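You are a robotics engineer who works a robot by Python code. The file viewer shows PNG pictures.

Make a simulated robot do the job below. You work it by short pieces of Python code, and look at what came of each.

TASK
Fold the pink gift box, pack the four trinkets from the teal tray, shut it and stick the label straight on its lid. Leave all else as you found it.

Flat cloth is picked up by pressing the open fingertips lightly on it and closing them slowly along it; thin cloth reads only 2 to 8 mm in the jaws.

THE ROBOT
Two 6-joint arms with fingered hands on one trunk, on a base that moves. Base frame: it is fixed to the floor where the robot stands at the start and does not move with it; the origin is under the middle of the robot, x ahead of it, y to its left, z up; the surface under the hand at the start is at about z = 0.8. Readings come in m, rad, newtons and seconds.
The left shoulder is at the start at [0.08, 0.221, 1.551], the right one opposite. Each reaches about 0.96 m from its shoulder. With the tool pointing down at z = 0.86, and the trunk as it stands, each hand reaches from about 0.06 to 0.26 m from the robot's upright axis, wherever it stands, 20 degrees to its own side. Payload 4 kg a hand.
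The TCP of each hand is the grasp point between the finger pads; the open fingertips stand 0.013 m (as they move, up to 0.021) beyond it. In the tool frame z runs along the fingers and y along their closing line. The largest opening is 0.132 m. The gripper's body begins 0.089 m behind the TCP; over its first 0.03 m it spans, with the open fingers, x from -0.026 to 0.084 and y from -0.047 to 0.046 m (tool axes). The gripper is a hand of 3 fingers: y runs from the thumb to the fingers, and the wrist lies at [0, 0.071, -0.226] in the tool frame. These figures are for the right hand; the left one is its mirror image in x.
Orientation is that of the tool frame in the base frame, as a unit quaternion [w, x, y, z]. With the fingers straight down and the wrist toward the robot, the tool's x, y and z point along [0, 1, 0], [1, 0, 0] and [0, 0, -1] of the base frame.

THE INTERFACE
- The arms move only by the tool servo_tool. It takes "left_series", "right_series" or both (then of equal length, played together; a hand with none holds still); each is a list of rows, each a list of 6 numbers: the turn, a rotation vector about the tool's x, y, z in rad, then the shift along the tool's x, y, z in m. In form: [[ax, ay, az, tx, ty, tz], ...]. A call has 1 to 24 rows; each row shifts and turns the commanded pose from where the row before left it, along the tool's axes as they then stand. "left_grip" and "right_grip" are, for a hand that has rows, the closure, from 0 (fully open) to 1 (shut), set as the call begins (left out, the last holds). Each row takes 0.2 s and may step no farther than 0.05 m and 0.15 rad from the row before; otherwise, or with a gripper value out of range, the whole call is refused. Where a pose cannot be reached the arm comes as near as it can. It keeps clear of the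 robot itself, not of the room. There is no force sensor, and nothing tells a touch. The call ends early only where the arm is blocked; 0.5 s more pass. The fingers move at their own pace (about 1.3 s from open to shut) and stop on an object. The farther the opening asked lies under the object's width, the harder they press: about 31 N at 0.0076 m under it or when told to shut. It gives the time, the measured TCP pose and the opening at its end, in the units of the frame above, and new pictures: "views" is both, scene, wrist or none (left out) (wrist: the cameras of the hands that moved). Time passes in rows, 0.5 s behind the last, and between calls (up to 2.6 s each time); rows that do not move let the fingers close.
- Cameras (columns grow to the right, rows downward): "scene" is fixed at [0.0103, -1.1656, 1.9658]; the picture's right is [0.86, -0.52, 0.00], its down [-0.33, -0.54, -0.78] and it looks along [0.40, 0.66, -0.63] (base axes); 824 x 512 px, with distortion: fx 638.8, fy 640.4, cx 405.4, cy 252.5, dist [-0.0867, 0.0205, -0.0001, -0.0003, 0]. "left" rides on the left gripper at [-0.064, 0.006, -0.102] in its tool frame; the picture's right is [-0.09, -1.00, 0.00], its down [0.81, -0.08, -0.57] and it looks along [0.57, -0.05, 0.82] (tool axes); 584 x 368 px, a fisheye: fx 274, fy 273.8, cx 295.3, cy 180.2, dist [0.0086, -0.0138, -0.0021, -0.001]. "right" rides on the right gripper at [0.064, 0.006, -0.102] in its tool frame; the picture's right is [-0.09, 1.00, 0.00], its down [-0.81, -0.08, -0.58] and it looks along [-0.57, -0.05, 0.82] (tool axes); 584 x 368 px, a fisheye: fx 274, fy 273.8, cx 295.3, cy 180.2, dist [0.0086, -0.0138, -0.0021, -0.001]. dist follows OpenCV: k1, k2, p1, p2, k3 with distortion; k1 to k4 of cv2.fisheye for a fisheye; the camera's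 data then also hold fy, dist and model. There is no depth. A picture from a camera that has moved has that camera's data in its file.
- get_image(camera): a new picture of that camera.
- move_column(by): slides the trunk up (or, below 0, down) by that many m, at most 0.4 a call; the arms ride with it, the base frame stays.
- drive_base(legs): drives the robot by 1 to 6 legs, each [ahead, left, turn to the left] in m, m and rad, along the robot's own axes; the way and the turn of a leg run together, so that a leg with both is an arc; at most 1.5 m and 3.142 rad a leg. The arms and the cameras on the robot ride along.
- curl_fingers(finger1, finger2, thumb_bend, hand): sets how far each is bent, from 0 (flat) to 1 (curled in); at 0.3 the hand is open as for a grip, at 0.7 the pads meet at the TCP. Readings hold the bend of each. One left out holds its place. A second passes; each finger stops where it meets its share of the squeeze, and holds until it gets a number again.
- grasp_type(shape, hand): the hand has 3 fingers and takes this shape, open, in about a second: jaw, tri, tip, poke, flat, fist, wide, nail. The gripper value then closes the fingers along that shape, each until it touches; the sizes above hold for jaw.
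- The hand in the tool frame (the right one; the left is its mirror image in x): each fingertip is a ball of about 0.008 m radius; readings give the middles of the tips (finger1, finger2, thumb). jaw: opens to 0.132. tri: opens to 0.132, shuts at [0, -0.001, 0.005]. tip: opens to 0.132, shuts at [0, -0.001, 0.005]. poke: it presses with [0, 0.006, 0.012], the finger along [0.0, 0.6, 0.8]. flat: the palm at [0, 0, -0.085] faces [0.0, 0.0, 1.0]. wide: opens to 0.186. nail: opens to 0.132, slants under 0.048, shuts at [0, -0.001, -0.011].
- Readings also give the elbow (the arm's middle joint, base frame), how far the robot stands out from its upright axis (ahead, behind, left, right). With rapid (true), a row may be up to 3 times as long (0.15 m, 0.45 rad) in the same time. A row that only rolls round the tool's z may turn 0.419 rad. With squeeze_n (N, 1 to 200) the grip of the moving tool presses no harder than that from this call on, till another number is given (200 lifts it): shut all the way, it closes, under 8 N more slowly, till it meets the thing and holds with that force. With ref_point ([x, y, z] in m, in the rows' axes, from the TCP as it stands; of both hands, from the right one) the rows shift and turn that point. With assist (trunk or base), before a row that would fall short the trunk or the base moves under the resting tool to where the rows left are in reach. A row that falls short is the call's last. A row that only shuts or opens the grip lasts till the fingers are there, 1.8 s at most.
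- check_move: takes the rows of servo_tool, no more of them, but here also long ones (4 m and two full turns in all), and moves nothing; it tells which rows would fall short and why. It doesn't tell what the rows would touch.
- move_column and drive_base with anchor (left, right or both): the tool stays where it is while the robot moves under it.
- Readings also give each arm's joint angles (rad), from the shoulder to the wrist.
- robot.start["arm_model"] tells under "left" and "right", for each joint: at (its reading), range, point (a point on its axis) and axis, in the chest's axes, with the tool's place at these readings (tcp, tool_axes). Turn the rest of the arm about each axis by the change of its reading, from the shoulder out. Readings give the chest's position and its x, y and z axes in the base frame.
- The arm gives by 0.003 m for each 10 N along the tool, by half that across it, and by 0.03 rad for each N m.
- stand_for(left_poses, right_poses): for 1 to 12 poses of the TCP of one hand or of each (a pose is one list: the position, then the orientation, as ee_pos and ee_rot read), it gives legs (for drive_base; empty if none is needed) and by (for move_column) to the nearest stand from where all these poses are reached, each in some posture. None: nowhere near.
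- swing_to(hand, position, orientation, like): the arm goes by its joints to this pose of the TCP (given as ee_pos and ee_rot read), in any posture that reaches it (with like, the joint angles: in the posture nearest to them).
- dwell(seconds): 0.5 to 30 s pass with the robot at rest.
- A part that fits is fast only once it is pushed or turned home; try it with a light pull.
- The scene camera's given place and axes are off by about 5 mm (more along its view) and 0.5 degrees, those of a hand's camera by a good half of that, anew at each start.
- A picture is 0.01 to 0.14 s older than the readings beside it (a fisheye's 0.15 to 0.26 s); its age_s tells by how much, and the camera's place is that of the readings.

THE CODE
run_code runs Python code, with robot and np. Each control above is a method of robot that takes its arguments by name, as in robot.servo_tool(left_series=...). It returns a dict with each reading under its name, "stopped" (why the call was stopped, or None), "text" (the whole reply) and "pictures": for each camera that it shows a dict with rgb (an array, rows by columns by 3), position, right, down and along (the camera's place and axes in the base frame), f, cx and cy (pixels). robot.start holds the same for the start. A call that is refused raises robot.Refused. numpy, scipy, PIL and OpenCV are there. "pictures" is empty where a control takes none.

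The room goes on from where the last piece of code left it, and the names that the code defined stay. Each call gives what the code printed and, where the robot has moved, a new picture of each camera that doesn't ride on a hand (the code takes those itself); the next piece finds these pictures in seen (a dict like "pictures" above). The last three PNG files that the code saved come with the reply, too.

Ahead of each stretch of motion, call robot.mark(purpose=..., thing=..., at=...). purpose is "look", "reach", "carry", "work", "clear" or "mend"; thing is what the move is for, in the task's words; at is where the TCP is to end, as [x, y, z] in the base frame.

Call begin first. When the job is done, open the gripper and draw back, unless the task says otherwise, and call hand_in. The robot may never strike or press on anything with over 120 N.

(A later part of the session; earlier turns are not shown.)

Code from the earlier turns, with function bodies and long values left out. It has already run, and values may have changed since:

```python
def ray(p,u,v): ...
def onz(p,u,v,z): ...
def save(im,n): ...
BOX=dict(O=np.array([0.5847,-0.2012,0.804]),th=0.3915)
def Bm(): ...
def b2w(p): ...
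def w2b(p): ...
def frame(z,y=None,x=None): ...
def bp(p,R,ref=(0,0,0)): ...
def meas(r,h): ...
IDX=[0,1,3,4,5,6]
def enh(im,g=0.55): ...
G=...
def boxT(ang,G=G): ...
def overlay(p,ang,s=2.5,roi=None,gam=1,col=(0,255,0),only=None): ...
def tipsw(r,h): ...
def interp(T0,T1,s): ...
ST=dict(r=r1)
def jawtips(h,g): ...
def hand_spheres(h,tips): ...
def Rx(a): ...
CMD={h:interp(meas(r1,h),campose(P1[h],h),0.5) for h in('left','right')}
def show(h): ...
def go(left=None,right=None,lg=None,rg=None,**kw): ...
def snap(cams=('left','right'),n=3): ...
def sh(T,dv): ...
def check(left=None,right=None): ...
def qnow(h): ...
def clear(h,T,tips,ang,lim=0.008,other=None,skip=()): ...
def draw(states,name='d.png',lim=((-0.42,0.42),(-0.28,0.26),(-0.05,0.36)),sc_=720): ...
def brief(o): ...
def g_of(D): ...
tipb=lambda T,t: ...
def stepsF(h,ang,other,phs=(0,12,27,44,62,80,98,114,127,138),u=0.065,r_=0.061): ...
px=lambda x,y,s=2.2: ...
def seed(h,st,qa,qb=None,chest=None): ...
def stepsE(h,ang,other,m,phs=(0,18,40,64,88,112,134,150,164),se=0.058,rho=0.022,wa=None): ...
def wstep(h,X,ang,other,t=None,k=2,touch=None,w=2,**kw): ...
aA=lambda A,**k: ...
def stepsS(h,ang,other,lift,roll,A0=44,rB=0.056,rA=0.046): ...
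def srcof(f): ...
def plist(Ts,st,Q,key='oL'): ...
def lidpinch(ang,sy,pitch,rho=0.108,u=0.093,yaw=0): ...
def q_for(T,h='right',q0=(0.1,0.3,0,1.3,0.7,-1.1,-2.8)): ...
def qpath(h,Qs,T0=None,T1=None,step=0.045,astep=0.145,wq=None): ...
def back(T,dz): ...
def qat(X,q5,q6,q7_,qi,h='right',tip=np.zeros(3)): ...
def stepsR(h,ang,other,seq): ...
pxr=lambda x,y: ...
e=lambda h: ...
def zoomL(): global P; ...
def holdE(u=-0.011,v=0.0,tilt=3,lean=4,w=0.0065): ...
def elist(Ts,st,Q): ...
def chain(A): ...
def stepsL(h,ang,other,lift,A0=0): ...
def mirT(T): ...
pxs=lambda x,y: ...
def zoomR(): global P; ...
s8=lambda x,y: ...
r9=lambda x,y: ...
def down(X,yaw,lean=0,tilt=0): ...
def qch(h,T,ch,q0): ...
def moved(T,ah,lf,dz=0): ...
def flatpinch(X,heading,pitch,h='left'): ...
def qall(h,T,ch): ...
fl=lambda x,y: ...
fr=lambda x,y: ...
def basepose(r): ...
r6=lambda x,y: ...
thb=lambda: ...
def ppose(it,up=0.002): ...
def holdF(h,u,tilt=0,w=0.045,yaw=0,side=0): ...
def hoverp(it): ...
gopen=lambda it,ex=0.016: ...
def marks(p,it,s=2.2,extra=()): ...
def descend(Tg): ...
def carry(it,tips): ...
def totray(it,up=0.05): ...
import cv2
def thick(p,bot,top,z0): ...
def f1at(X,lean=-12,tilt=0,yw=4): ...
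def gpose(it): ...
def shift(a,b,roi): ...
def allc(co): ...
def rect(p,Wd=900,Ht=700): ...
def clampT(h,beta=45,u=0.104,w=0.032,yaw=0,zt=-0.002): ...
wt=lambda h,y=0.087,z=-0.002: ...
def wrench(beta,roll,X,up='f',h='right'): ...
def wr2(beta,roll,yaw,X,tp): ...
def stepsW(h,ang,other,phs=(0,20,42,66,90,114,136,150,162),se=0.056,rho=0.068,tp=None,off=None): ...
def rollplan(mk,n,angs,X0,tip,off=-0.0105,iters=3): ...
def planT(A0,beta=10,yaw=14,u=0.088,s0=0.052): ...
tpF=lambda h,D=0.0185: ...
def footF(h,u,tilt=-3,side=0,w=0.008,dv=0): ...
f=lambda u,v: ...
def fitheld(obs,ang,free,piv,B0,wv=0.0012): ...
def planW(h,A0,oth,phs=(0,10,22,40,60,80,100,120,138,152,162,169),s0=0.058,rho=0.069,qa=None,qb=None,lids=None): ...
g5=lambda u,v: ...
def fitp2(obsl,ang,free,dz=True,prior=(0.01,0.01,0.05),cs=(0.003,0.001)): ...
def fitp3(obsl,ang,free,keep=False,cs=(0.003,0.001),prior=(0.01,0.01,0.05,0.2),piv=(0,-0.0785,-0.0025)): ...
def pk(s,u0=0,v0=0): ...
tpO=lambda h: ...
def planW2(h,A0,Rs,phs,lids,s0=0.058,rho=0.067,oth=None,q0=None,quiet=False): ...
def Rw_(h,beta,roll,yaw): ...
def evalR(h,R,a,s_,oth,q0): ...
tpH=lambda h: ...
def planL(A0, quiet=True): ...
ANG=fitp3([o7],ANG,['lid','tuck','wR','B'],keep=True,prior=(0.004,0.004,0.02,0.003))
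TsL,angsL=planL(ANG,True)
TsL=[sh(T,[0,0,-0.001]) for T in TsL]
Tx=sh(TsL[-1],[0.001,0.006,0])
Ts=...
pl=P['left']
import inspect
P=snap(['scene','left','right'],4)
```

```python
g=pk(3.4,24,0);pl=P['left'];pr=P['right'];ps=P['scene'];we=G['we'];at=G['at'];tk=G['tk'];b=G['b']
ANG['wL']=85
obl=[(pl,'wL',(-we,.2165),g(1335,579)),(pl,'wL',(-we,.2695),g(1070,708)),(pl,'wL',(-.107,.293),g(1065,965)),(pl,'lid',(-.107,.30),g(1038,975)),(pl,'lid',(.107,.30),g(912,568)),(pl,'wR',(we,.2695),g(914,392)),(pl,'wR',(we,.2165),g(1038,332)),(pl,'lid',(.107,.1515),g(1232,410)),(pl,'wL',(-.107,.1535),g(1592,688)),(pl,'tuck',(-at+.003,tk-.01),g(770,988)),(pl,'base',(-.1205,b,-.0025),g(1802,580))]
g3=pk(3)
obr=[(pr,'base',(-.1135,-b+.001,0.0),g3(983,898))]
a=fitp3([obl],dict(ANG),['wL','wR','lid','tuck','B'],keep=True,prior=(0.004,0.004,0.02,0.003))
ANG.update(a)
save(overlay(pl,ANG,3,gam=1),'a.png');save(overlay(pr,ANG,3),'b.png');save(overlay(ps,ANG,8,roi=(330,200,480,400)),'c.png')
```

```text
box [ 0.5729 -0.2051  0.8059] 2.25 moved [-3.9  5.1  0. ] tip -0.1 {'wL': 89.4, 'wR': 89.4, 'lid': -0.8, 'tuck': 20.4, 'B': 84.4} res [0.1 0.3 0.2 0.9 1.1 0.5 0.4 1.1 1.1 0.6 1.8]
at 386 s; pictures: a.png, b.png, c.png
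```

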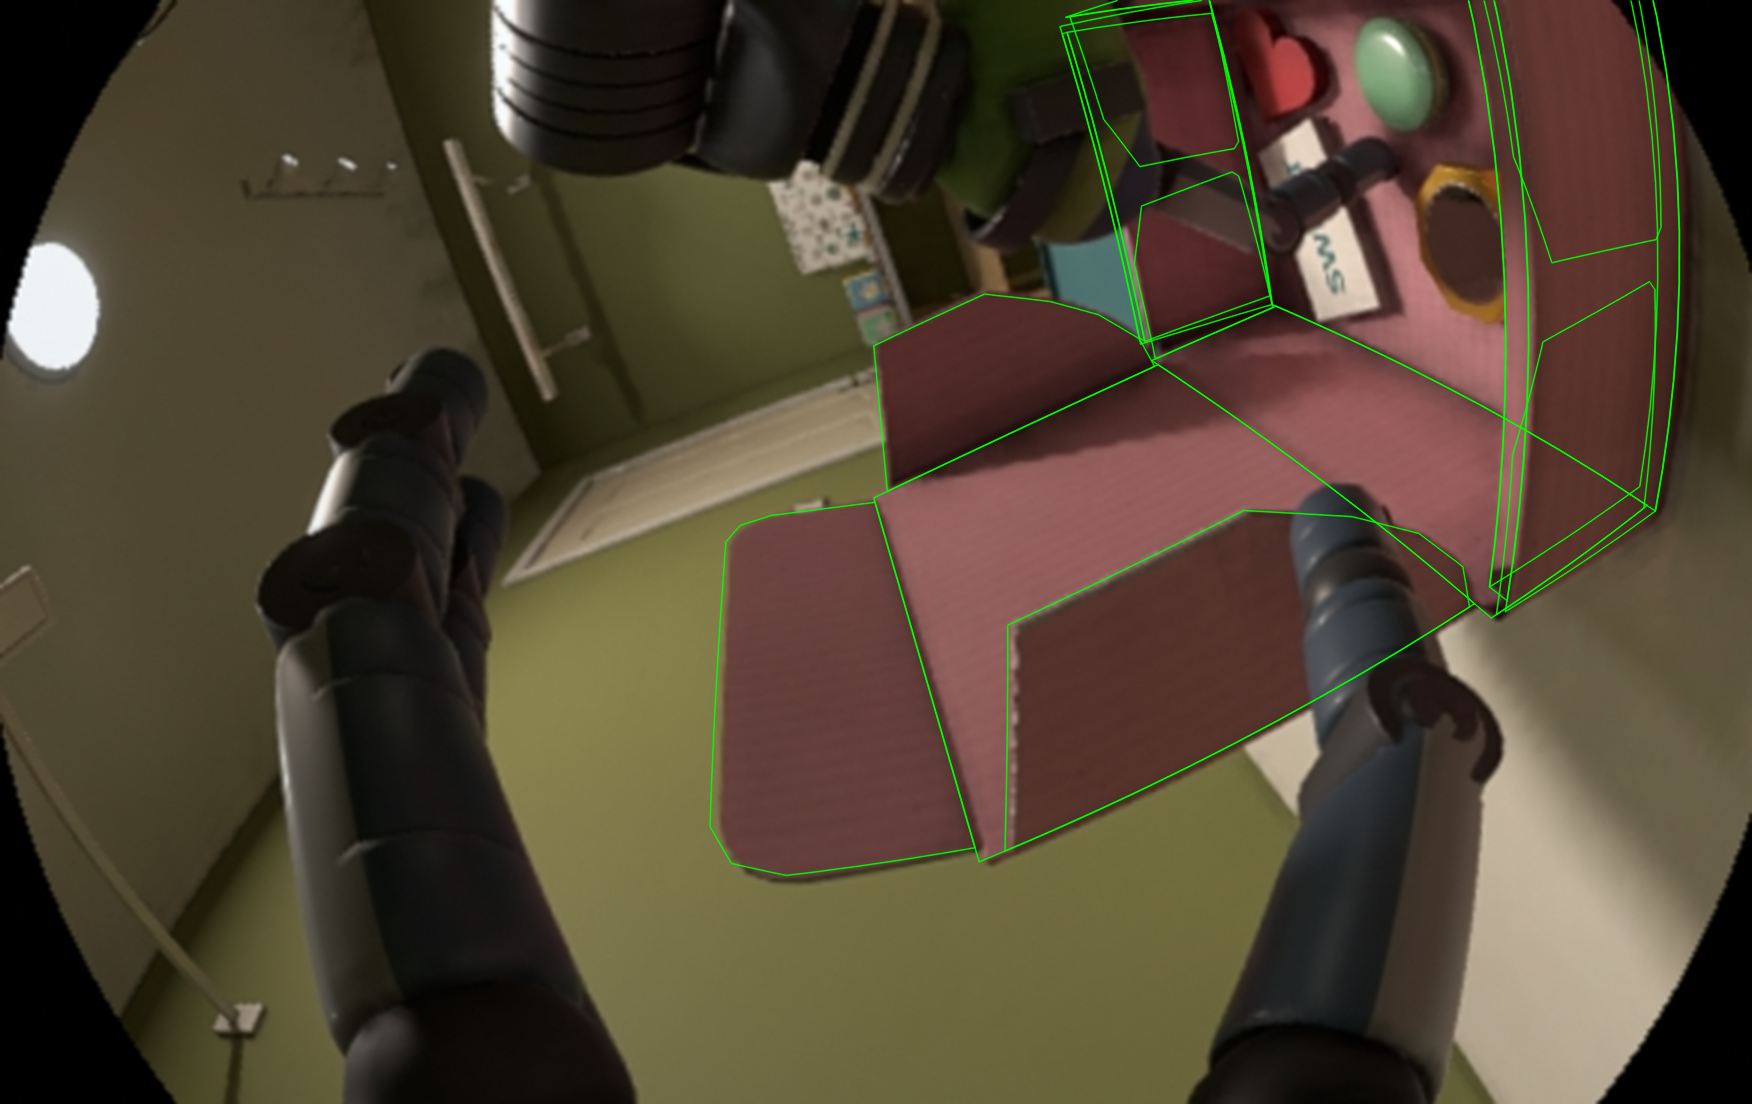

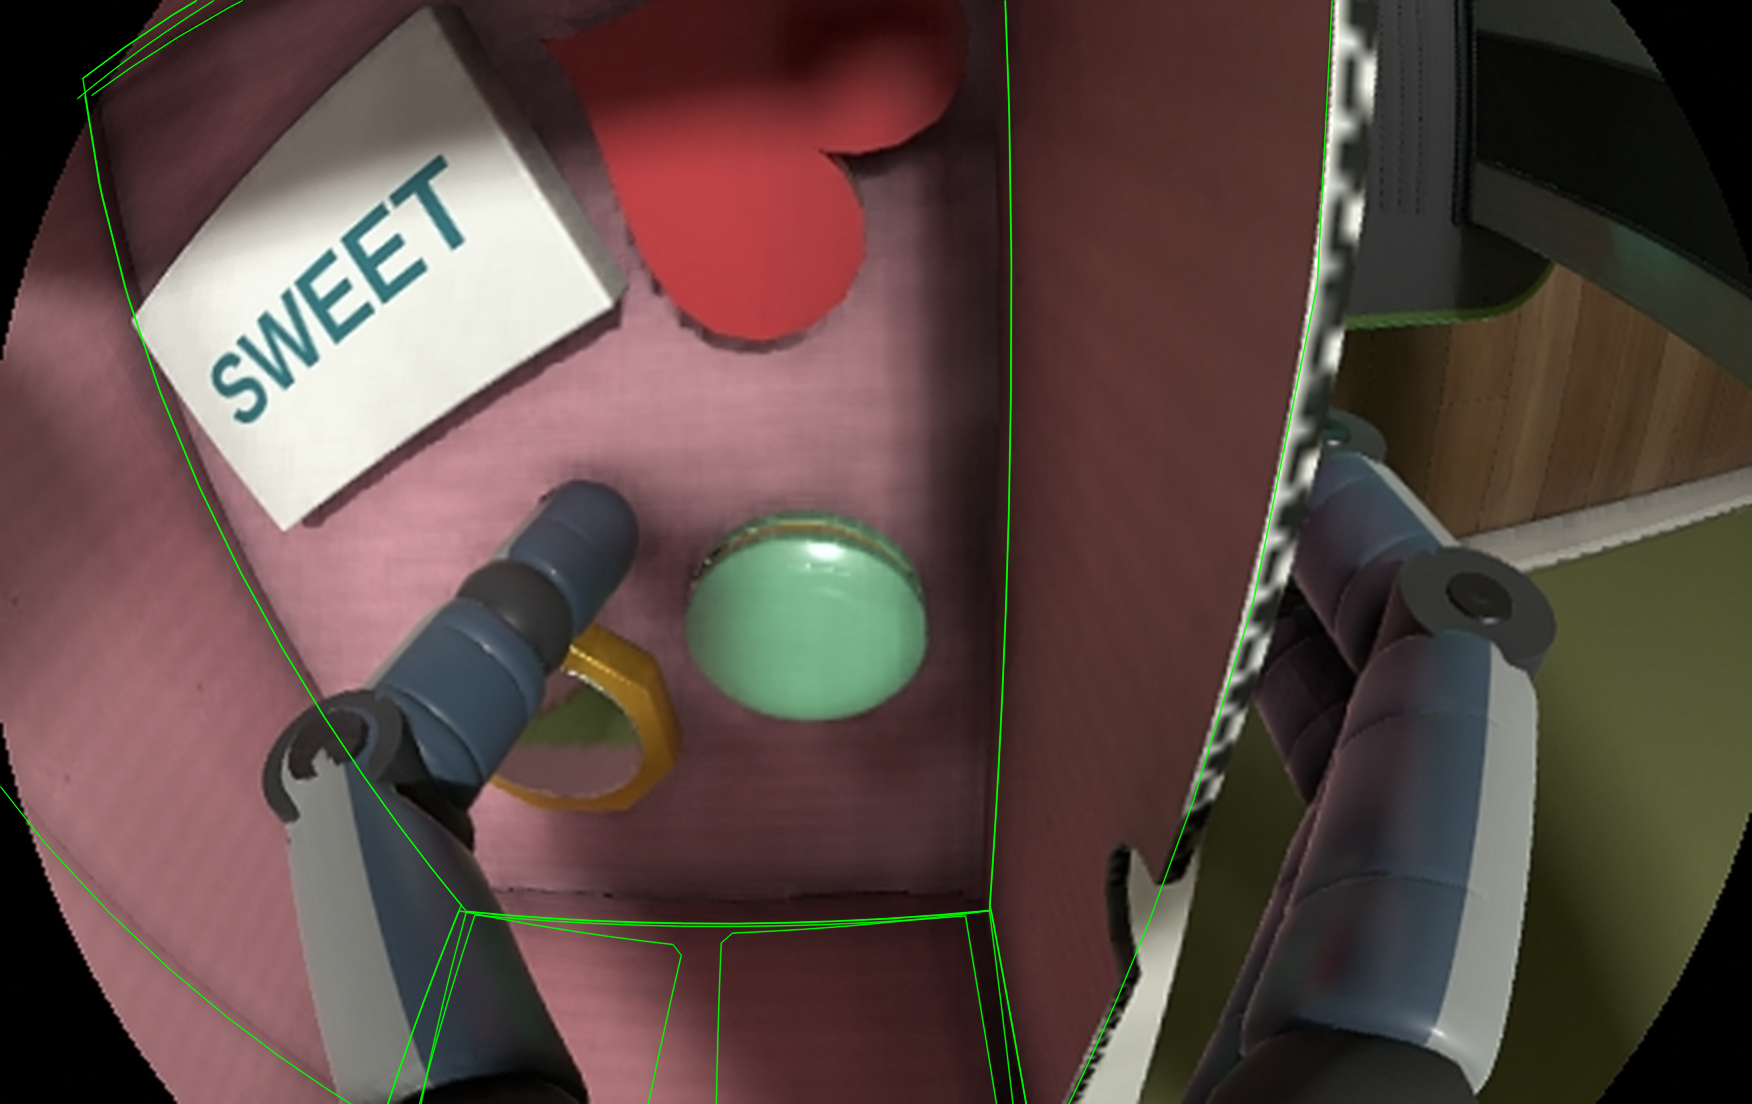

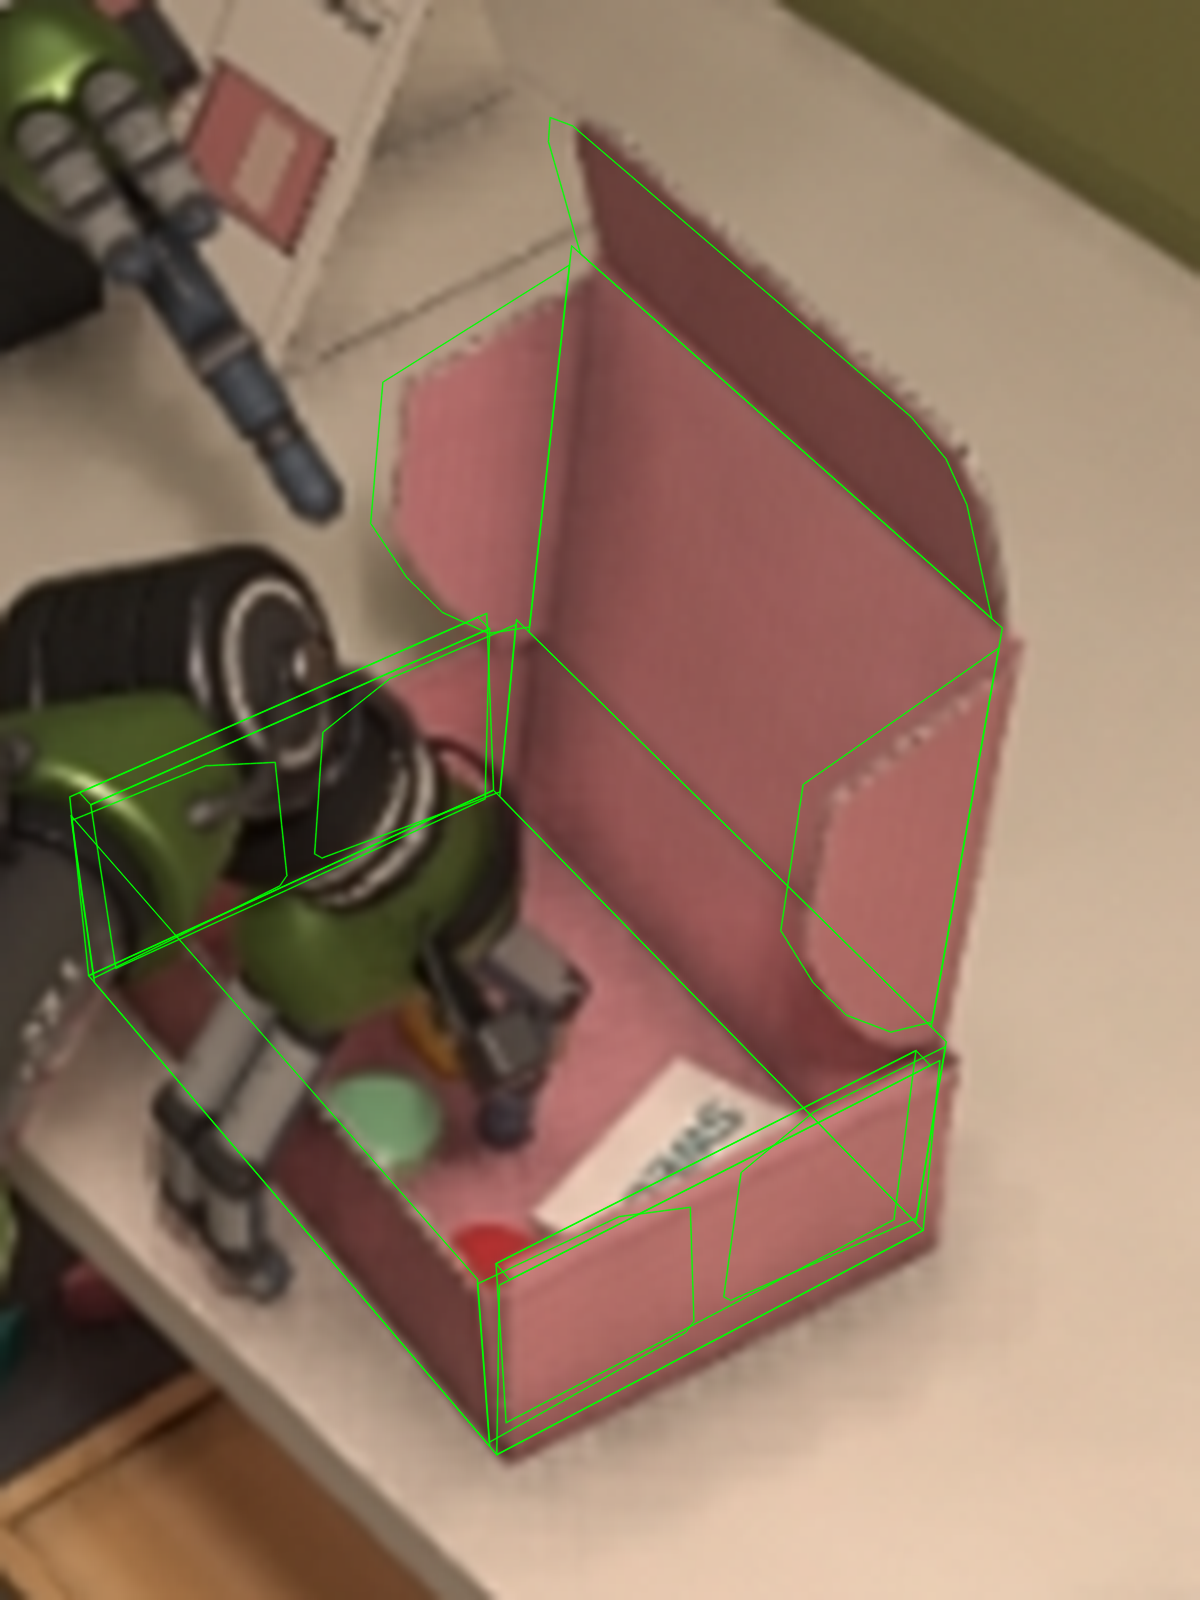

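```python
gs=pk(8,330,200)
obs_=[(ps,'base',(.1205,-b-.001,-.0025),gs(508,1466)),(ps,'base',(.1205,b+.001,-.0025),gs(938,1245)),(ps,'lid',(.107,.30,-.0025),gs(1022,640)),(ps,'wR',(we,.2695,-.001),gs(832,797)),(ps,'wL',(-we,.2695,-.001),gs(408,392)),(ps,'B',(.1143,.1515,-.0025),gs(958,1055))]
obl=[(pl,'wL',(-we,.2165,-.001),g3(1250,511)),(pl,'wL',(-we,.2695,-.001),g3(1016,625)),(pl,'wL',(-.107,.293,-.001),g3(1013,852)),(pl,'lid',(-.107,.30,-.001),g3(988,862)),(pl,'lid',(.107,.30),g3(877,500)),(pl,'wR',(we,.2695),g3(878,346)),(pl,'wR',(we,.2165),g3(988,293)),(pl,'lid',(.107,.1515),g3(1159,361)),(pl,'tuck',(-at+.003,tk-.01),g(770,988)),(pl,'base',(-.1205,b+.001,-.0025),g3(1664,514)),(pl,'base',(.1125,b,0),g3(1277,303))]
obr=[(pr,'base',(-.1125,-b,0.0),g3(983,898))]
a=fitp3([obl,obs_,obr],dict(ANG),['wL','wR','lid','tuck','B'],keep=True,prior=(0.006,0.006,0.03,0.002))
ANG.update(a)
save(overlay(pl,ANG,3,gam=1),'a.png');save(overlay(pr,ANG,3),'b.png');save(overlay(ps,ANG,8,roi=(330,200,480,400)),'c.png')
r=ST['r'];print(w2b(tipsw(r,'right')).round(4),w2b(tipsw(r,'left')).round(4))
```

```text
box [ 0.5736 -0.2057  0.8059] 1.98 moved [0.6 0.7 0. ] tip -0.0 {'wL': 90.7, 'wR': 88.0, 'lid': -0.0, 'tuck': 20.0, 'B': 83.7} res [0.7 0.2 0.3 0.4 1.1 0.7 0.4 1.1 1.3 0.2 0.9 1.1 0.6 0.7 1.2 1.1 1.4 0.3]
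[[ 0.0306 -0.1016  0.009 ]
 [ 0.0066 -0.1032  0.0095]
 [ 0.0157 -0.0085  0.0069]] [[-0.1162 -0.0512  0.2716]
 [-0.113  -0.0304  0.2814]
 [-0.1342  0.0178  0.1401]]
at 386 s; pictures: a.png, b.png, c.png
```

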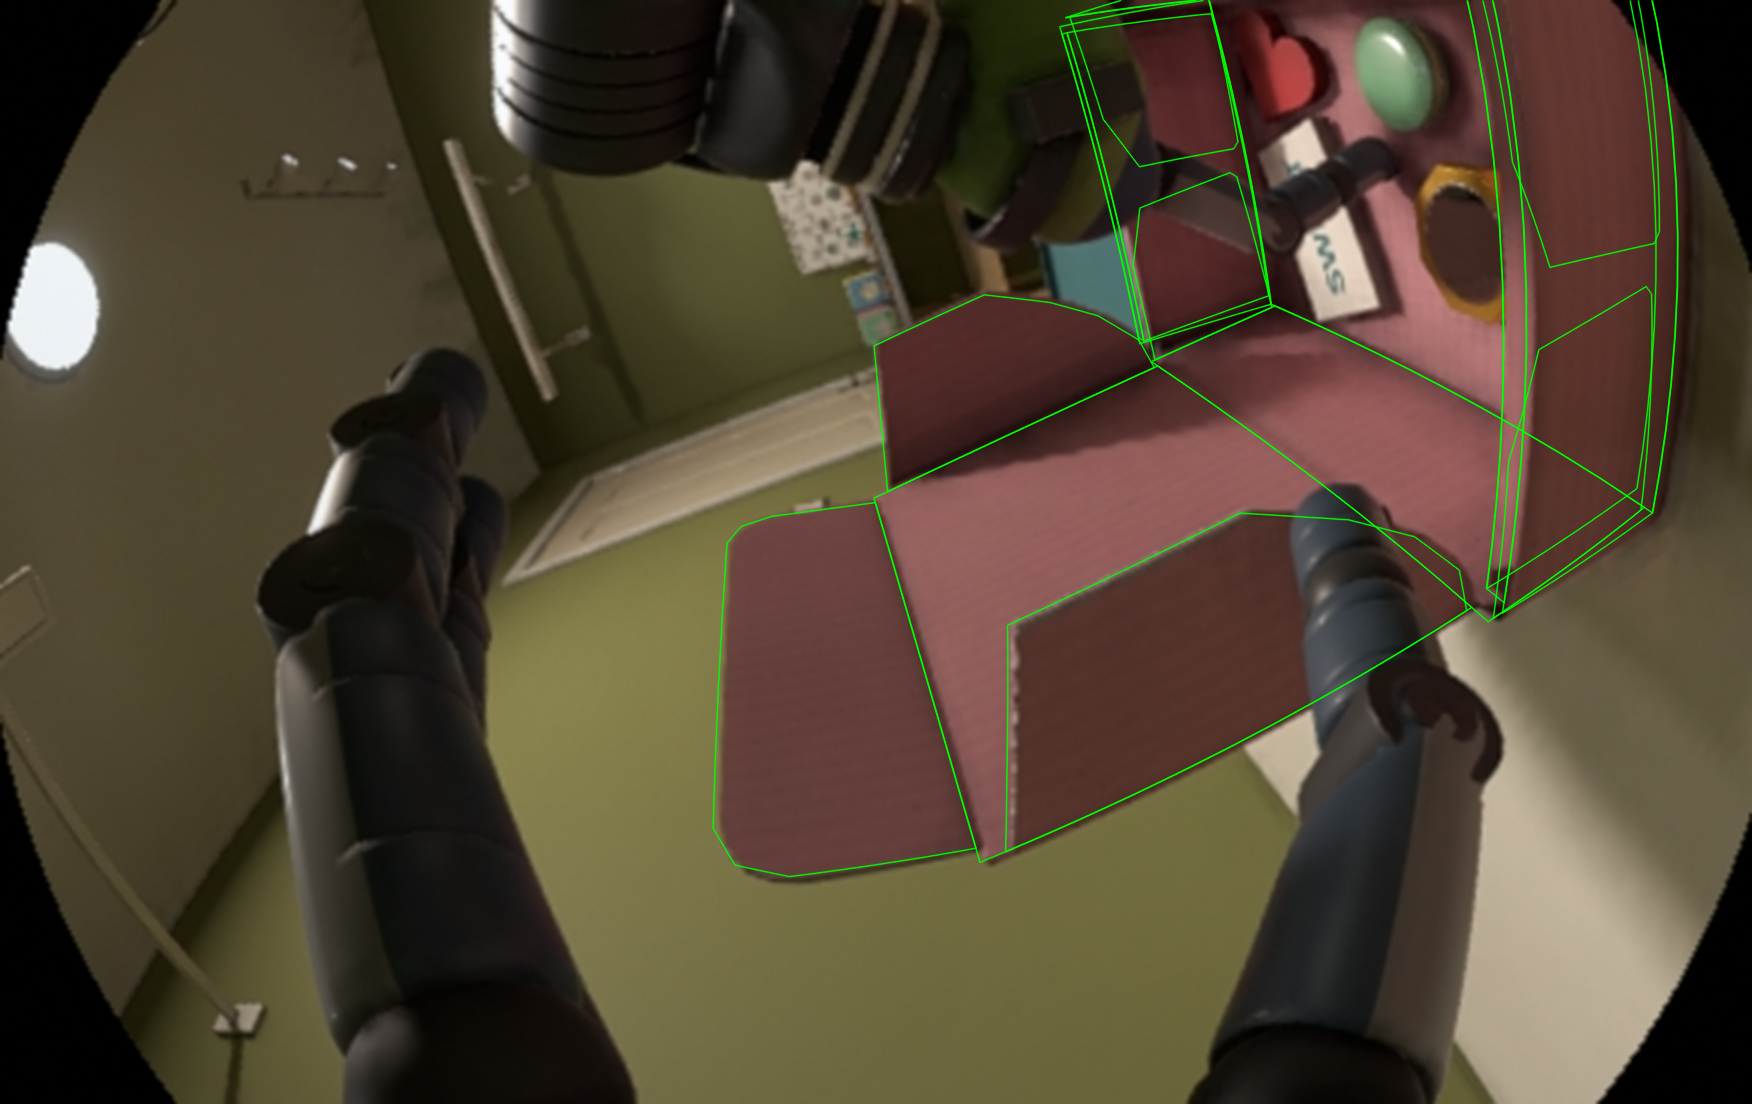

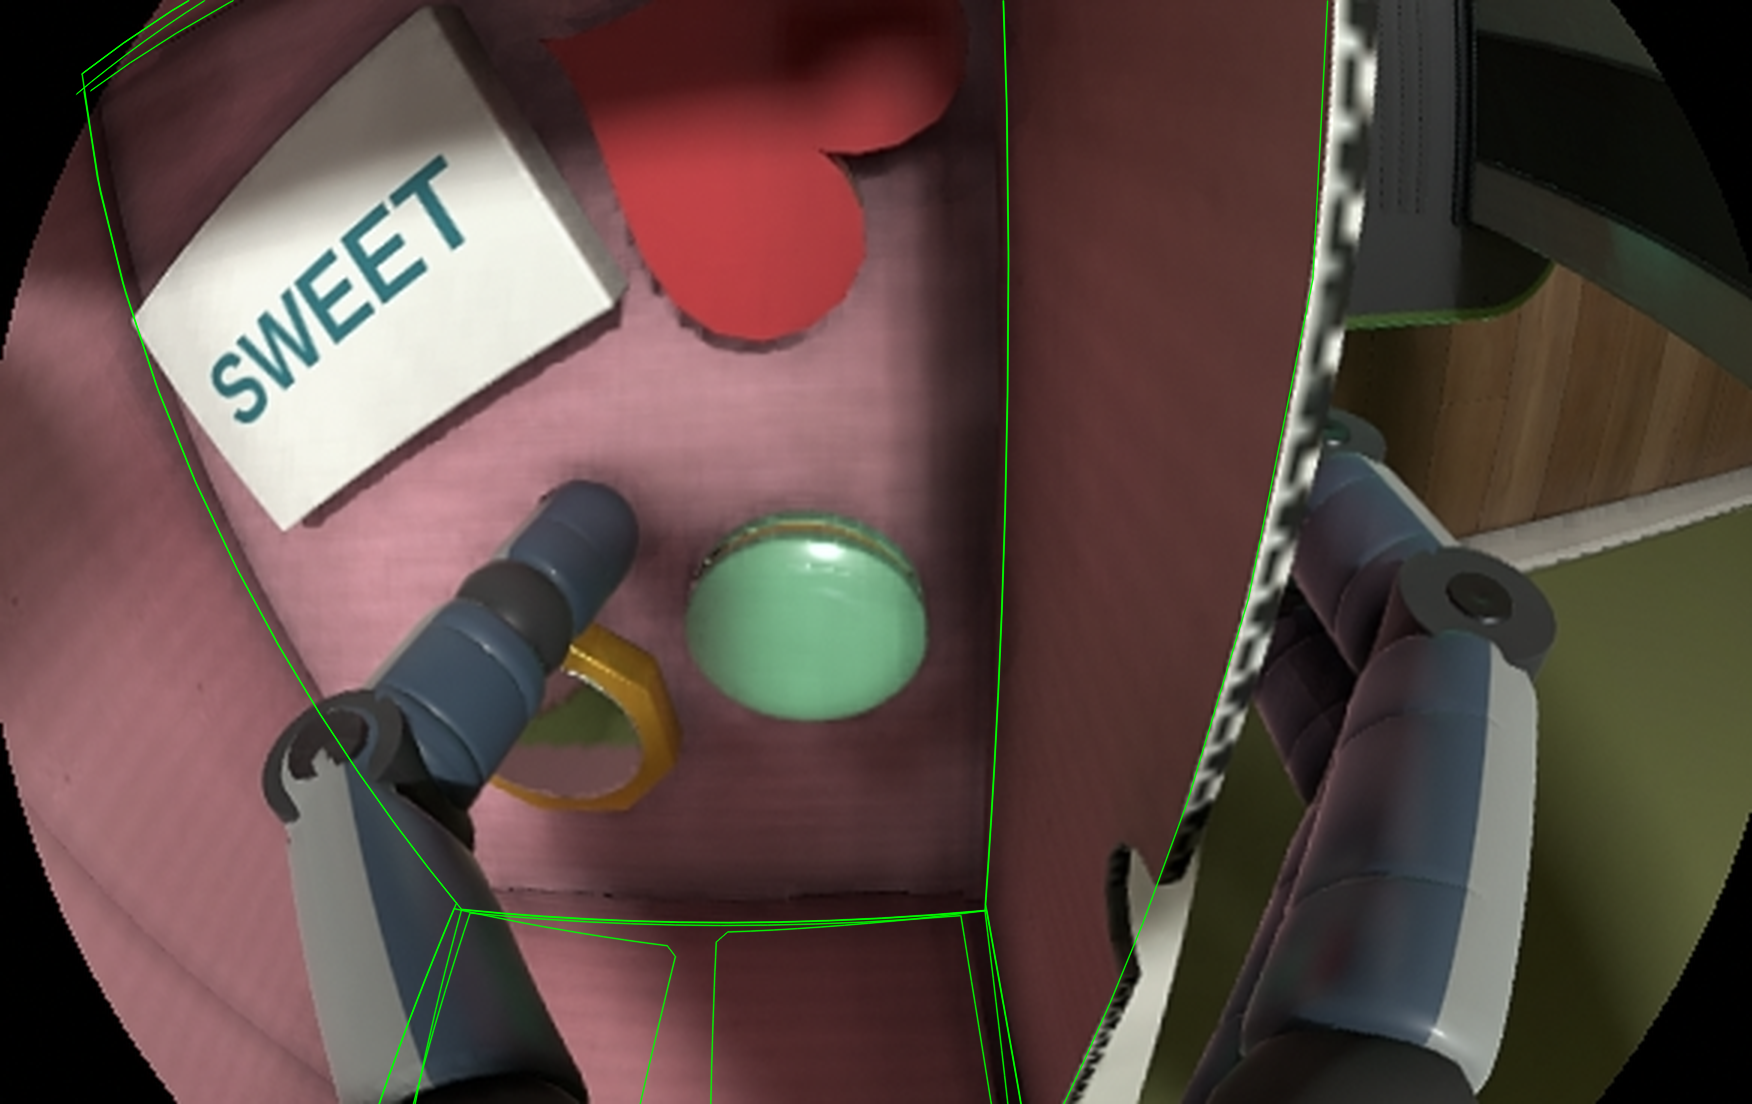

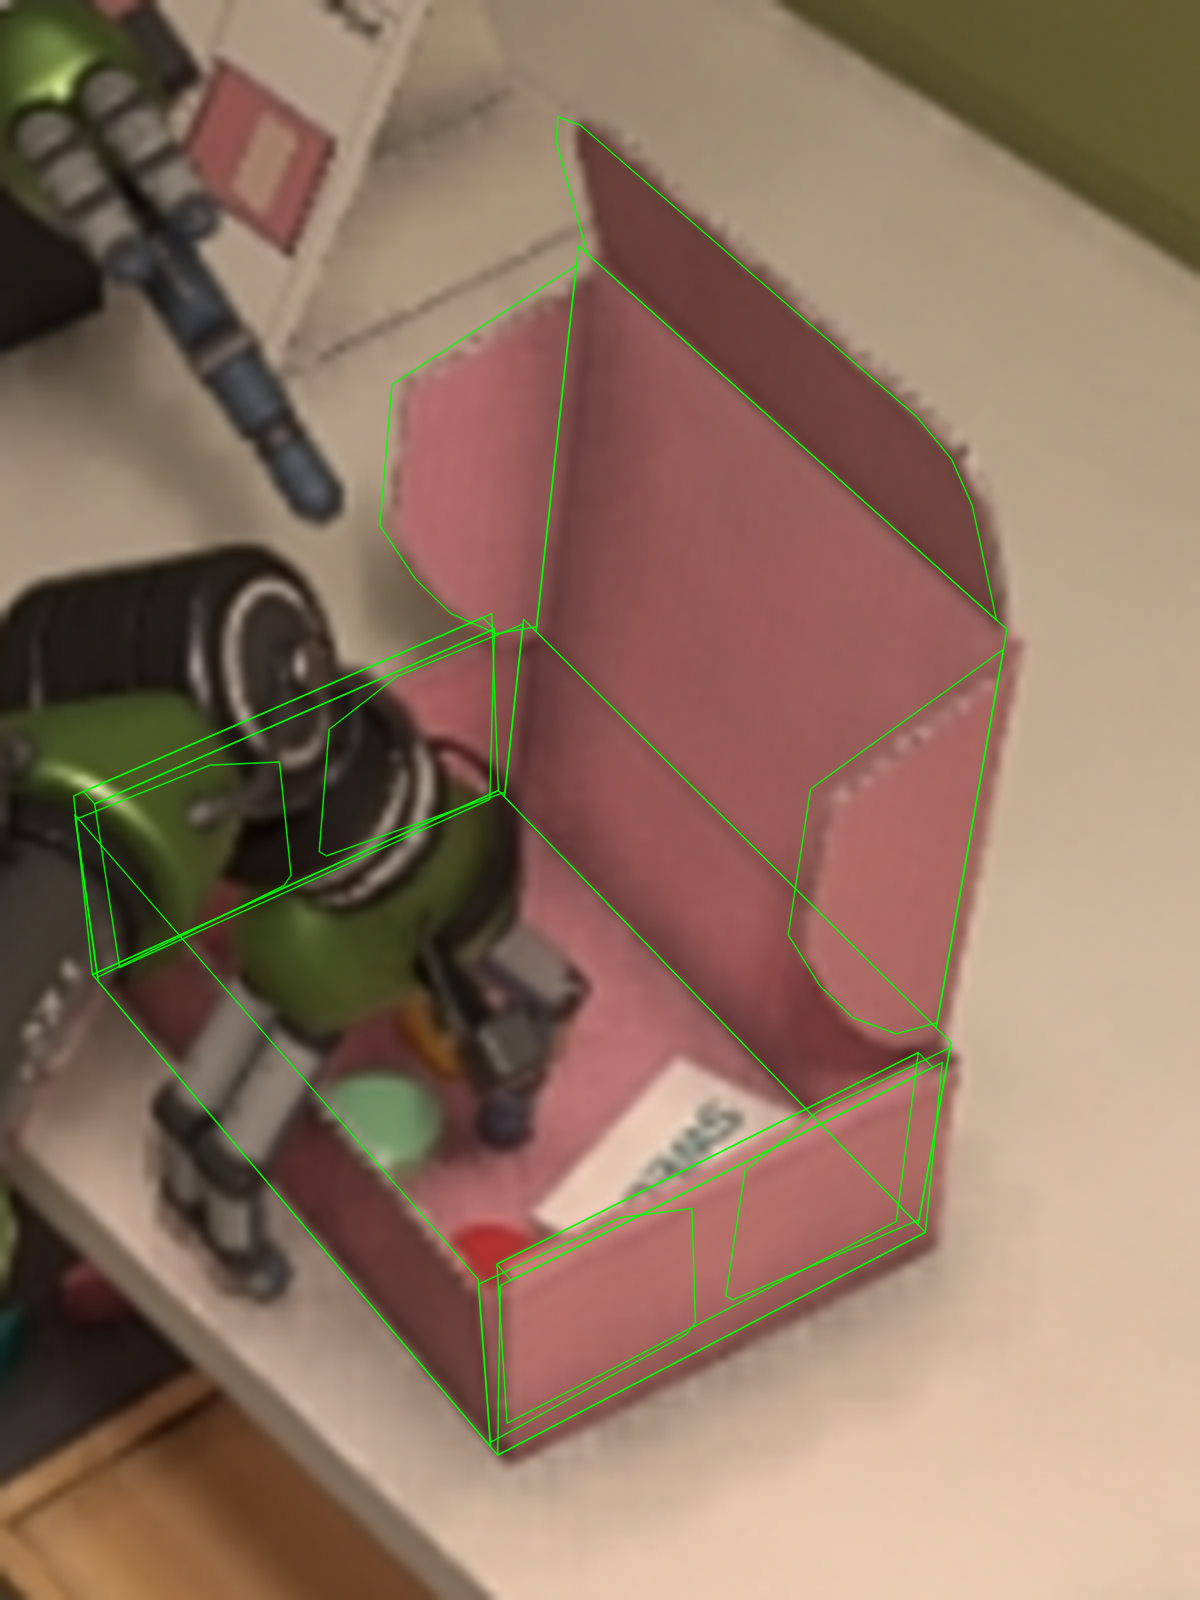

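```python
BOX['O'][:2]+=Bm()[:2,:2]@[0.001,0.0005]
r=ST['r'];TR=meas(r,'right');tR=np.array(r['right_fingertips'])
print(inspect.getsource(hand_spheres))
for lid in(0,5,10,15,20,25):
    print(lid,[ (t,brief(clear('right',TR,tR,{**ANG,'B':91,'lid':lid,'tuck':t},0.03,skip=('base','F','table','B')))) for t in(60,80,105)])
# trinket extremes
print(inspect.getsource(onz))
for nm,p,px,h in[('sweet top',pr,g3(422,8),0.014),('sweet l',pr,g3(132,322),0.014),('sweet b',pr,g3(283,530),0.014),('sweet r',pr,g3(614,303),0.014),('heart tip',pr,g3(545,42),0.012),('heart lobe',pr,g3(965,40),0.012),('heart L a',pl,g3(1240,20),0.012),('heart L tip',pl,g3(1262,122),0.012),('sweet L',pl,g3(1260,155),0.014)]:
    print(nm,w2b(onz(p,px,0.8059+h)).round(4))
```

```text
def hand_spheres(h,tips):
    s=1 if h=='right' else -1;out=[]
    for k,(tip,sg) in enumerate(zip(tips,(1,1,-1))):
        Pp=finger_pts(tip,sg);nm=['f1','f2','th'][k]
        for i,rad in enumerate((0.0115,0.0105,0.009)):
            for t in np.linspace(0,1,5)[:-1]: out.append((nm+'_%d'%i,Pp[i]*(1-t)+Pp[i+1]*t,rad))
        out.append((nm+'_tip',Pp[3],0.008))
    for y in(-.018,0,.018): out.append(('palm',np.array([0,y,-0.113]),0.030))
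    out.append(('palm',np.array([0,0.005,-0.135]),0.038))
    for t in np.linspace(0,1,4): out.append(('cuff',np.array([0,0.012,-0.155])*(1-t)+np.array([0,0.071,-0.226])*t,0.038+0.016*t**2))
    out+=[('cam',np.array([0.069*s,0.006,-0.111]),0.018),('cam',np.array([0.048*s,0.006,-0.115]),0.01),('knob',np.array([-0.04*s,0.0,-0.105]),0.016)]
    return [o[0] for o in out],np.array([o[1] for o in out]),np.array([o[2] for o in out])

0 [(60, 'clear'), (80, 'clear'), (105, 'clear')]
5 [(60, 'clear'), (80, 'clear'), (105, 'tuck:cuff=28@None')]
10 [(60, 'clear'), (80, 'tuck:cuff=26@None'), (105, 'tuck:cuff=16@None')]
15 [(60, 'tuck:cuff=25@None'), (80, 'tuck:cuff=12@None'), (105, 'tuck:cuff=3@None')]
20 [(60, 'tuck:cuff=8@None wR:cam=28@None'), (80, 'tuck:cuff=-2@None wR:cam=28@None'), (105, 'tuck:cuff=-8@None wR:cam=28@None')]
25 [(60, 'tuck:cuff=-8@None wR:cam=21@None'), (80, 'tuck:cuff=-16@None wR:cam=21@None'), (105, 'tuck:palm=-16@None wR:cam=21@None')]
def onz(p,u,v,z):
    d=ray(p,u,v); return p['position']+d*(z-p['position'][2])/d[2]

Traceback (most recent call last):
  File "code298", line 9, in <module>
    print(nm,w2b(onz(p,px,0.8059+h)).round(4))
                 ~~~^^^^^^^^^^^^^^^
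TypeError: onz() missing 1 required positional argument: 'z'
at 386 s; pictures: none, as the robot has not moved
```

```python
for nm,p,px,h in[('sweet top',pr,g3(422,8),0.014),('sweet l',pr,g3(132,322),0.014),('sweet b',pr,g3(283,530),0.014),('sweet r',pr,g3(614,303),0.014),('heart tip',pr,g3(545,42),0.012),('heart lobe',pr,g3(965,40),0.012),('heart L a',pl,g3(1240,20),0.012),('heart L tip',pl,g3(1262,122),0.012),('sweet L',pl,g3(1260,155),0.014),('sweet L2',pl,g3(1318,322),0.014),('sweet L3',pl,g3(1310,120),0.014)]:
    print(nm,w2b(onz(p,*px,0.8059+h)).round(4))
def onplane(p,px,p0,n):
    dd=ray(p,*px);n=Bm()@np.array(n,float);return w2b(p['position']+dd*((b2w(p0)-p['position'])@n)/(dd@n))
for px in[(1165,880),(1125,848),(1112,900),(1128,975),(1140,985)]: print(onplane(pr,g3(*px),[0,-0.0805,0.07],[0,1,0]).round(4))
print(r.keys())
```

```text
sweet top [ 0.0965 -0.0079  0.014 ]
sweet l [0.0681 0.0603 0.014 ]
sweet b [0.0257 0.0428 0.014 ]
sweet r [ 0.0541 -0.0265  0.014 ]
heart tip [ 0.0881 -0.0226  0.012 ]
heart lobe [ 0.0823 -0.0712  0.012 ]
heart L a [ 0.0755 -0.0657  0.012 ]
heart L tip [ 0.0769 -0.0205  0.012 ]
sweet L [ 0.0808 -0.0058  0.014 ]
sweet L2 [0.054  0.0657 0.014 ]
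sweet L3 [ 0.0379 -0.0234  0.014 ]
[ 0.0209 -0.0805  0.076 ]
[ 0.0119 -0.0805  0.0664]
[ 0.0021 -0.0805  0.067 ]
[ 0.0016 -0.0805  0.0763]
[ 0.0053 -0.0805  0.0792]
dict_keys(['stopped', 'text', 't', 'left_ee_pos', 'left_ee_rot', 'left_finger_gap', 'left_shape', 'left_bend', 'left_fingertips', 'left_joint angles', 'left_elbow', 'right_ee_pos', 'right_ee_rot', 'right_finger_gap', 'right_shape', 'right_bend', 'right_fingertips', 'right_joint angles', 'right_elbow', "left joints allow a turn about the tool's z of", 'trunk travel left (down, up)', 'robot x, y, heading', 'stands out', 'chest position', 'chest axes', 'pictures'])
at 386 s; pictures: none, as the robot has not moved
```

```python
DL=0.064;gL=g_of(DL);tL=jawtips('left',gL);fm=tL[:2].mean(0);print(gL,tL)
R0=frame([0,0,-1],y=[0,-1,0])
def A_(B,lid,t): return {**ANG,'B':B,'lid':lid,'tuck':t}
key=[(83.7,0,20,-16),(87.5,0.5,24,-16),(91,2,30,-16),(91,6,41,-15.5),(91,11.5,53,-15),(91,16,65,-14),(91,19,80,-13),(91,21,95,-12),(91,24,108,-11),(91,32,108,-3),(91,40,108,5),(91,48,108,13),(91,56,108,21),(91,64,108,29),(91,71,108,36)]
angs=[A_(*k[:3]) for k in key]
mk=lambda i,X:bp(X,Rx(key[i][3])@R0,fm)
Ts,uv=rollplan(mk,'tuck',angs,(0.0,0.3+0.055),fm)
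q=[-0.37,0.61,1.52,-0.15,-1.62,-2.86]
for k,T,a,u_ in zip(key,Ts,angs,uv):
    q,e=q_for(T,'left',q);th=np.linalg.inv(boxT(a)[1]['lid'])@np.r_[tipb(T,tL[2]),1]
    print(k,'s %.4f'%(u_[1]-.3),'f',tipb(T,fm).round(3),'th(lid)',(th[1:3]-[.3,0]).round(4),q.round(2),'%.0e'%e,brief(clear('left',T,tL,a,0.012,other=('right',TR,tR) if k[1]<17 else None)))
draw([(angs[i],[('left',Ts[i],tL)]+([('right',TR,tR)] if i<6 else [])) for i in(0,5,8,14)],lim=((-0.3,0.3),(-0.28,0.26),(-0.05,0.52)),sc_=700)
```

```text
0.6439393939393938 [[-0.012   0.0315  0.005 ]
 [ 0.012   0.0315  0.005 ]
 [ 0.     -0.0325  0.004 ]]
(83.7, 0, 20, -16) s 0.0550 f [0.    0.099 0.277] th(lid) [ 0.0455 -0.0543] [-0.35  0.8   1.14 -0.09 -1.53 -2.91] 3e-13 tuck:f1_2=2@None
(87.5, 0.5, 24, -16) s 0.0538 f [-0.     0.075  0.276] th(lid) [ 0.0389 -0.05  ] [-0.36  0.73  1.27 -0.1  -1.59 -2.91] 3e-10 tuck:f1_tip=2@None
(91, 2, 30, -16) s 0.0523 f [0.    0.049 0.272] th(lid) [ 0.0307 -0.0438] [-0.37  0.66  1.4  -0.1  -1.64 -2.9 ] 1e-10 tuck:f1_tip=2@None
(91, 6, 41, -15.5) s 0.0503 f [-0.     0.028  0.263] th(lid) [ 0.0213 -0.0344] [-0.38  0.59  1.49 -0.11 -1.66 -2.89] 1e-11 tuck:f1_tip=2@None
(91, 11.5, 53, -15) s 0.0479 f [-0.     0.005  0.249] th(lid) [ 0.0086 -0.0253] [-0.39  0.51  1.57 -0.12 -1.66 -2.88] 2e-11 tuck:f1_tip=2@None
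(91, 16, 65, -14) s 0.0457 f [-0.    -0.011  0.233] th(lid) [-0.0033 -0.0184] [-0.4   0.45  1.63 -0.13 -1.64 -2.87] 6e-12 lid:th_tip=10@None tuck:f1_tip=2@None
(91, 19, 80, -13) s 0.0434 f [-0.    -0.019  0.217] th(lid) [-0.0161 -0.0133] [-0.41  0.41  1.65 -0.13 -1.6  -2.86] 5e-13 lid:th_tip=5@None tuck:f1_tip=2@None
(91, 21, 95, -12) s 0.0411 f [-0.    -0.021  0.203] th(lid) [-0.0281 -0.0117] [-0.42  0.38  1.65 -0.14 -1.55 -2.86] 2e-14 lid:th_tip=4@None tuck:f1_tip=2@None
(91, 24, 108, -11) s 0.0390 f [-0.    -0.022  0.19 ] th(lid) [-0.0389 -0.012 ] [-0.42  0.36  1.65 -0.15 -1.51 -2.85] 2e-14 lid:th_tip=4@None tuck:f1_tip=2@None
(91, 32, 108, -3) s 0.0390 f [-0.    -0.038  0.175] th(lid) [-0.0389 -0.012 ] [-0.45  0.23  1.78 -0.21 -1.39 -2.82] 8e-16 lid:th_tip=4@None tuck:f1_tip=3@None
(91, 40, 108, 5) s 0.0390 f [ 0.    -0.051  0.158] th(lid) [-0.0389 -0.012 ] [-0.49  0.1   1.87 -0.28 -1.23 -2.76] 6e-16 lid:th_tip=4@None tuck:f1_tip=3@None
(91, 48, 108, 13) s 0.0390 f [-0.    -0.061  0.14 ] th(lid) [-0.0389 -0.012 ] [-0.53 -0.01  1.92 -0.39 -1.05 -2.67] 2e-15 lid:th_tip=4@None tuck:f1_tip=2@None
(91, 56, 108, 21) s 0.0390 f [ 0.    -0.069  0.12 ] th(lid) [-0.0389 -0.012 ] [-0.58 -0.12  1.92 -0.55 -0.87 -2.51] 1e-14 lid:th_tip=4@None tuck:f1_tip=2@None
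(91, 64, 108, 29) s 0.0390 f [ 0.    -0.074  0.099] th(lid) [-0.0389 -0.012 ] [-0.63 -0.2   1.88 -0.81 -0.7  -2.26] 3e-12 lid:th_tip=4@None tuck:f1_tip=2@None
(91, 71, 108, 36) s 0.0390 f [-0.    -0.076  0.081] th(lid) [-0.0389 -0.012 ] [-0.67 -0.24  1.81 -1.14 -0.61 -1.92] 1e-11 F:f1_tip=0@None lid:th_tip=4@None tuck:f1_tip=3@None
at 386 s; pictures: d.png
```

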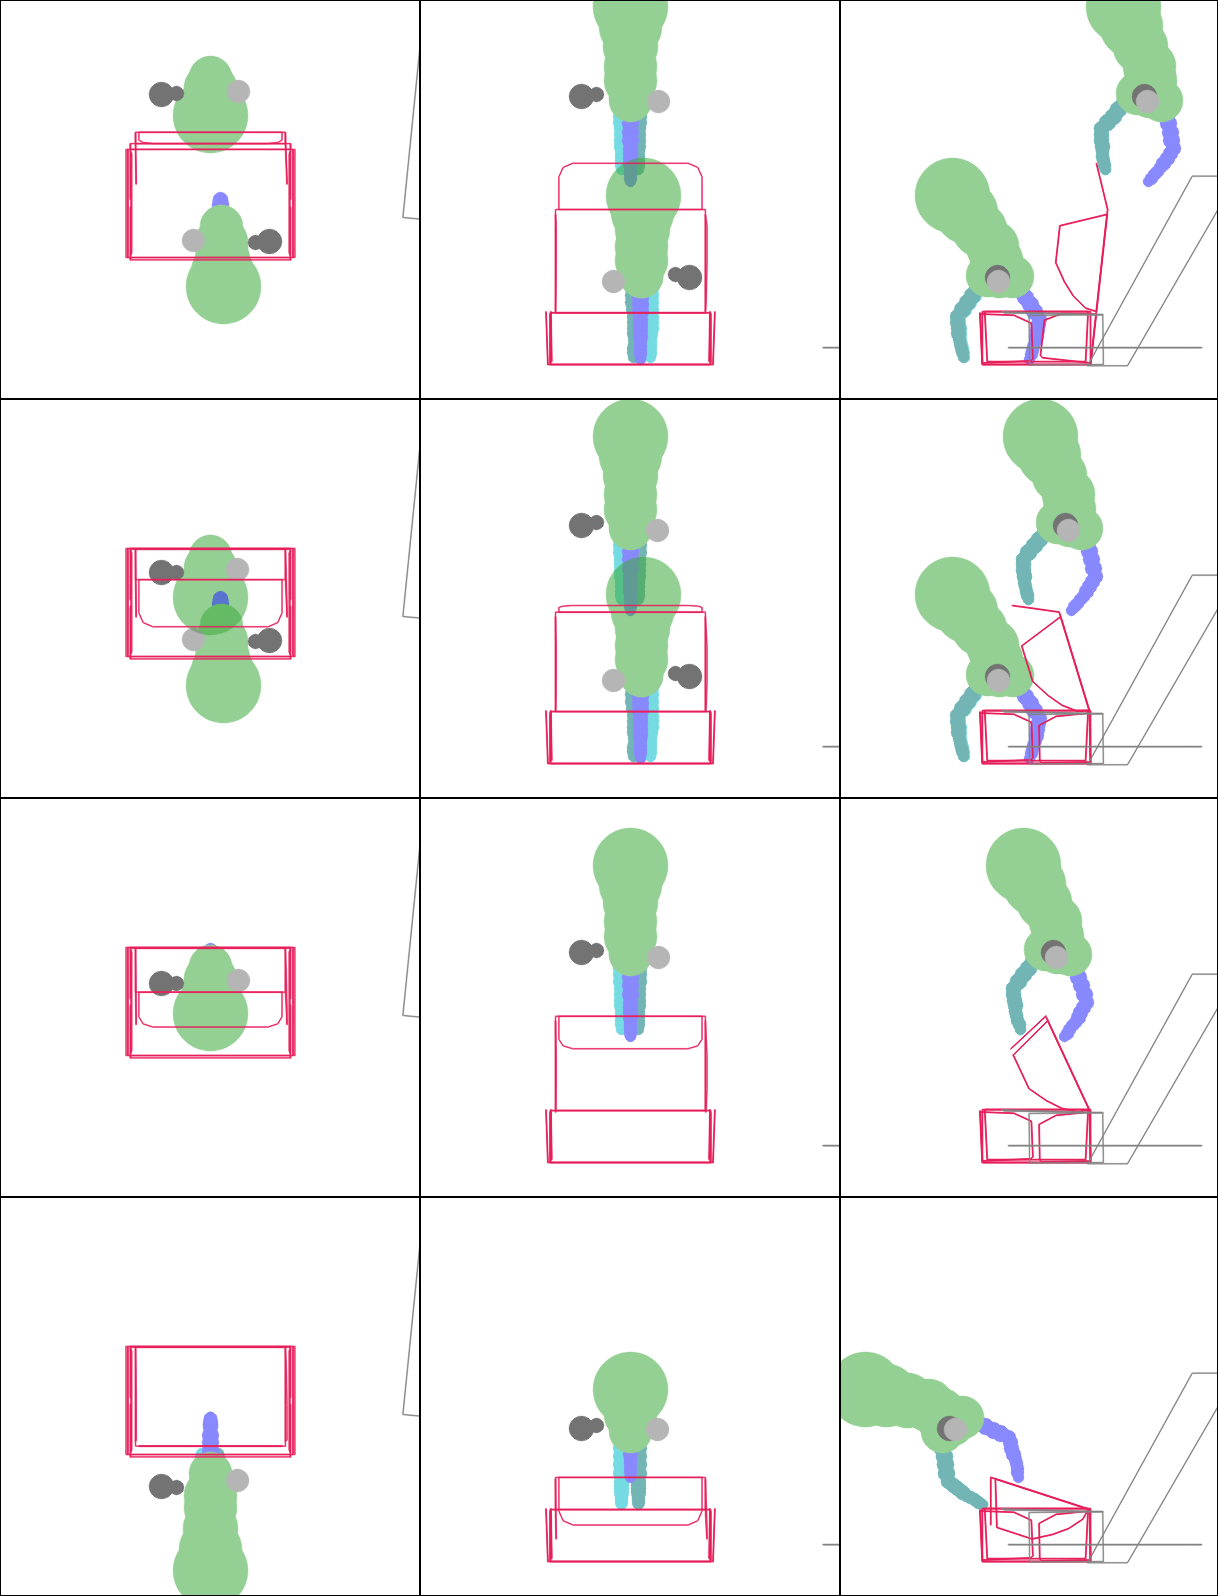

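```python
TsLid=Ts;angsLid=angs;keyLid=key
qn=np.array(qnow('left'))[IDX]
def shb(T,v): T=T.copy();T[:3,3]+=Bm()@np.array(v,float);return T
Tpre=shb(Ts[0],[0,0.014,0.006]);Tup=shb(Ts[0],[-0.02,0.014,0.042])
qpre=q_for(Tpre,'left',[-0.35,0.8,1.14,-0.09,-1.53,-2.91])[0];qup=q_for(Tup,'left',qpre)[0]
T1=shb(CMD['left'],[-0.022,0.0,0.05]);q1=q_for(T1,'left',qn)[0]
Tm=interp(T1,Tup,0.55);Tm[:3,3]=b2w([-0.105,0.07,0.325]);qm=q_for(Tm,'left',(q1+qup)/2)[0]
print(qn.round(2),q1.round(2),qm.round(2),qup.round(2),qpre.round(2))
Pa=qpath('left',[qn,q1,qm,qup,qpre],T1=Tpre)
print(len(Pa))
for i,T in enumerate(Pa):
    tp=jawtips('left',min(gL,(i+2.5)*0.2/1.3))
    print(i,w2b(T[:3,3]).round(3),brief(clear('left',T,tp,ANG,0.03,other=('right',TR,tR))))
Pb=[Ts[0],Ts[1],Ts[2],interp(Ts[2],Ts[3],.5),Ts[3],interp(Ts[3],Ts[4],.5),Ts[4]]
check(left=Pa+Pb)
```

```text
[ 0.28  0.32  1.35  0.78 -1.71 -2.13] [ 0.32  0.36  1.45  0.8  -1.83 -2.07] [ 0.01  0.71  1.37  0.35 -1.88 -2.55] [-0.31  0.87  1.14 -0.08 -1.59 -2.95] [-0.34  0.85  1.07 -0.09 -1.5  -2.91]
14
0 [-0.147 -0.013  0.247] clear
1 [-0.153  0.002  0.275] clear
2 [-0.147  0.016  0.286] clear
3 [-0.14   0.029  0.294] clear
4 [-0.132  0.041  0.303] clear
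5 [-0.123  0.052  0.311] tuck:th_tip=27@None
6 [-0.113  0.063  0.32 ] tuck:th_tip=19@None
7 [-0.101  0.073  0.327] tuck:th_tip=19@None
8 [-0.09   0.085  0.331] tuck:th_tip=28@None
9 [-0.078  0.098  0.333] clear
10 [-0.065  0.114  0.334] clear
11 [-0.049  0.129  0.332] clear
12 [-0.021  0.144  0.316] clear
13 [-0.     0.145  0.279] tuck:f1_2=17@None
every row is in reach
left fingertips at the last pose, as now bent (base frame): [[0.536, -0.196, 1.067], [0.537, -0.22, 1.067], [0.68, -0.203, 1.03]]
at 386 s; pictures: scene
```

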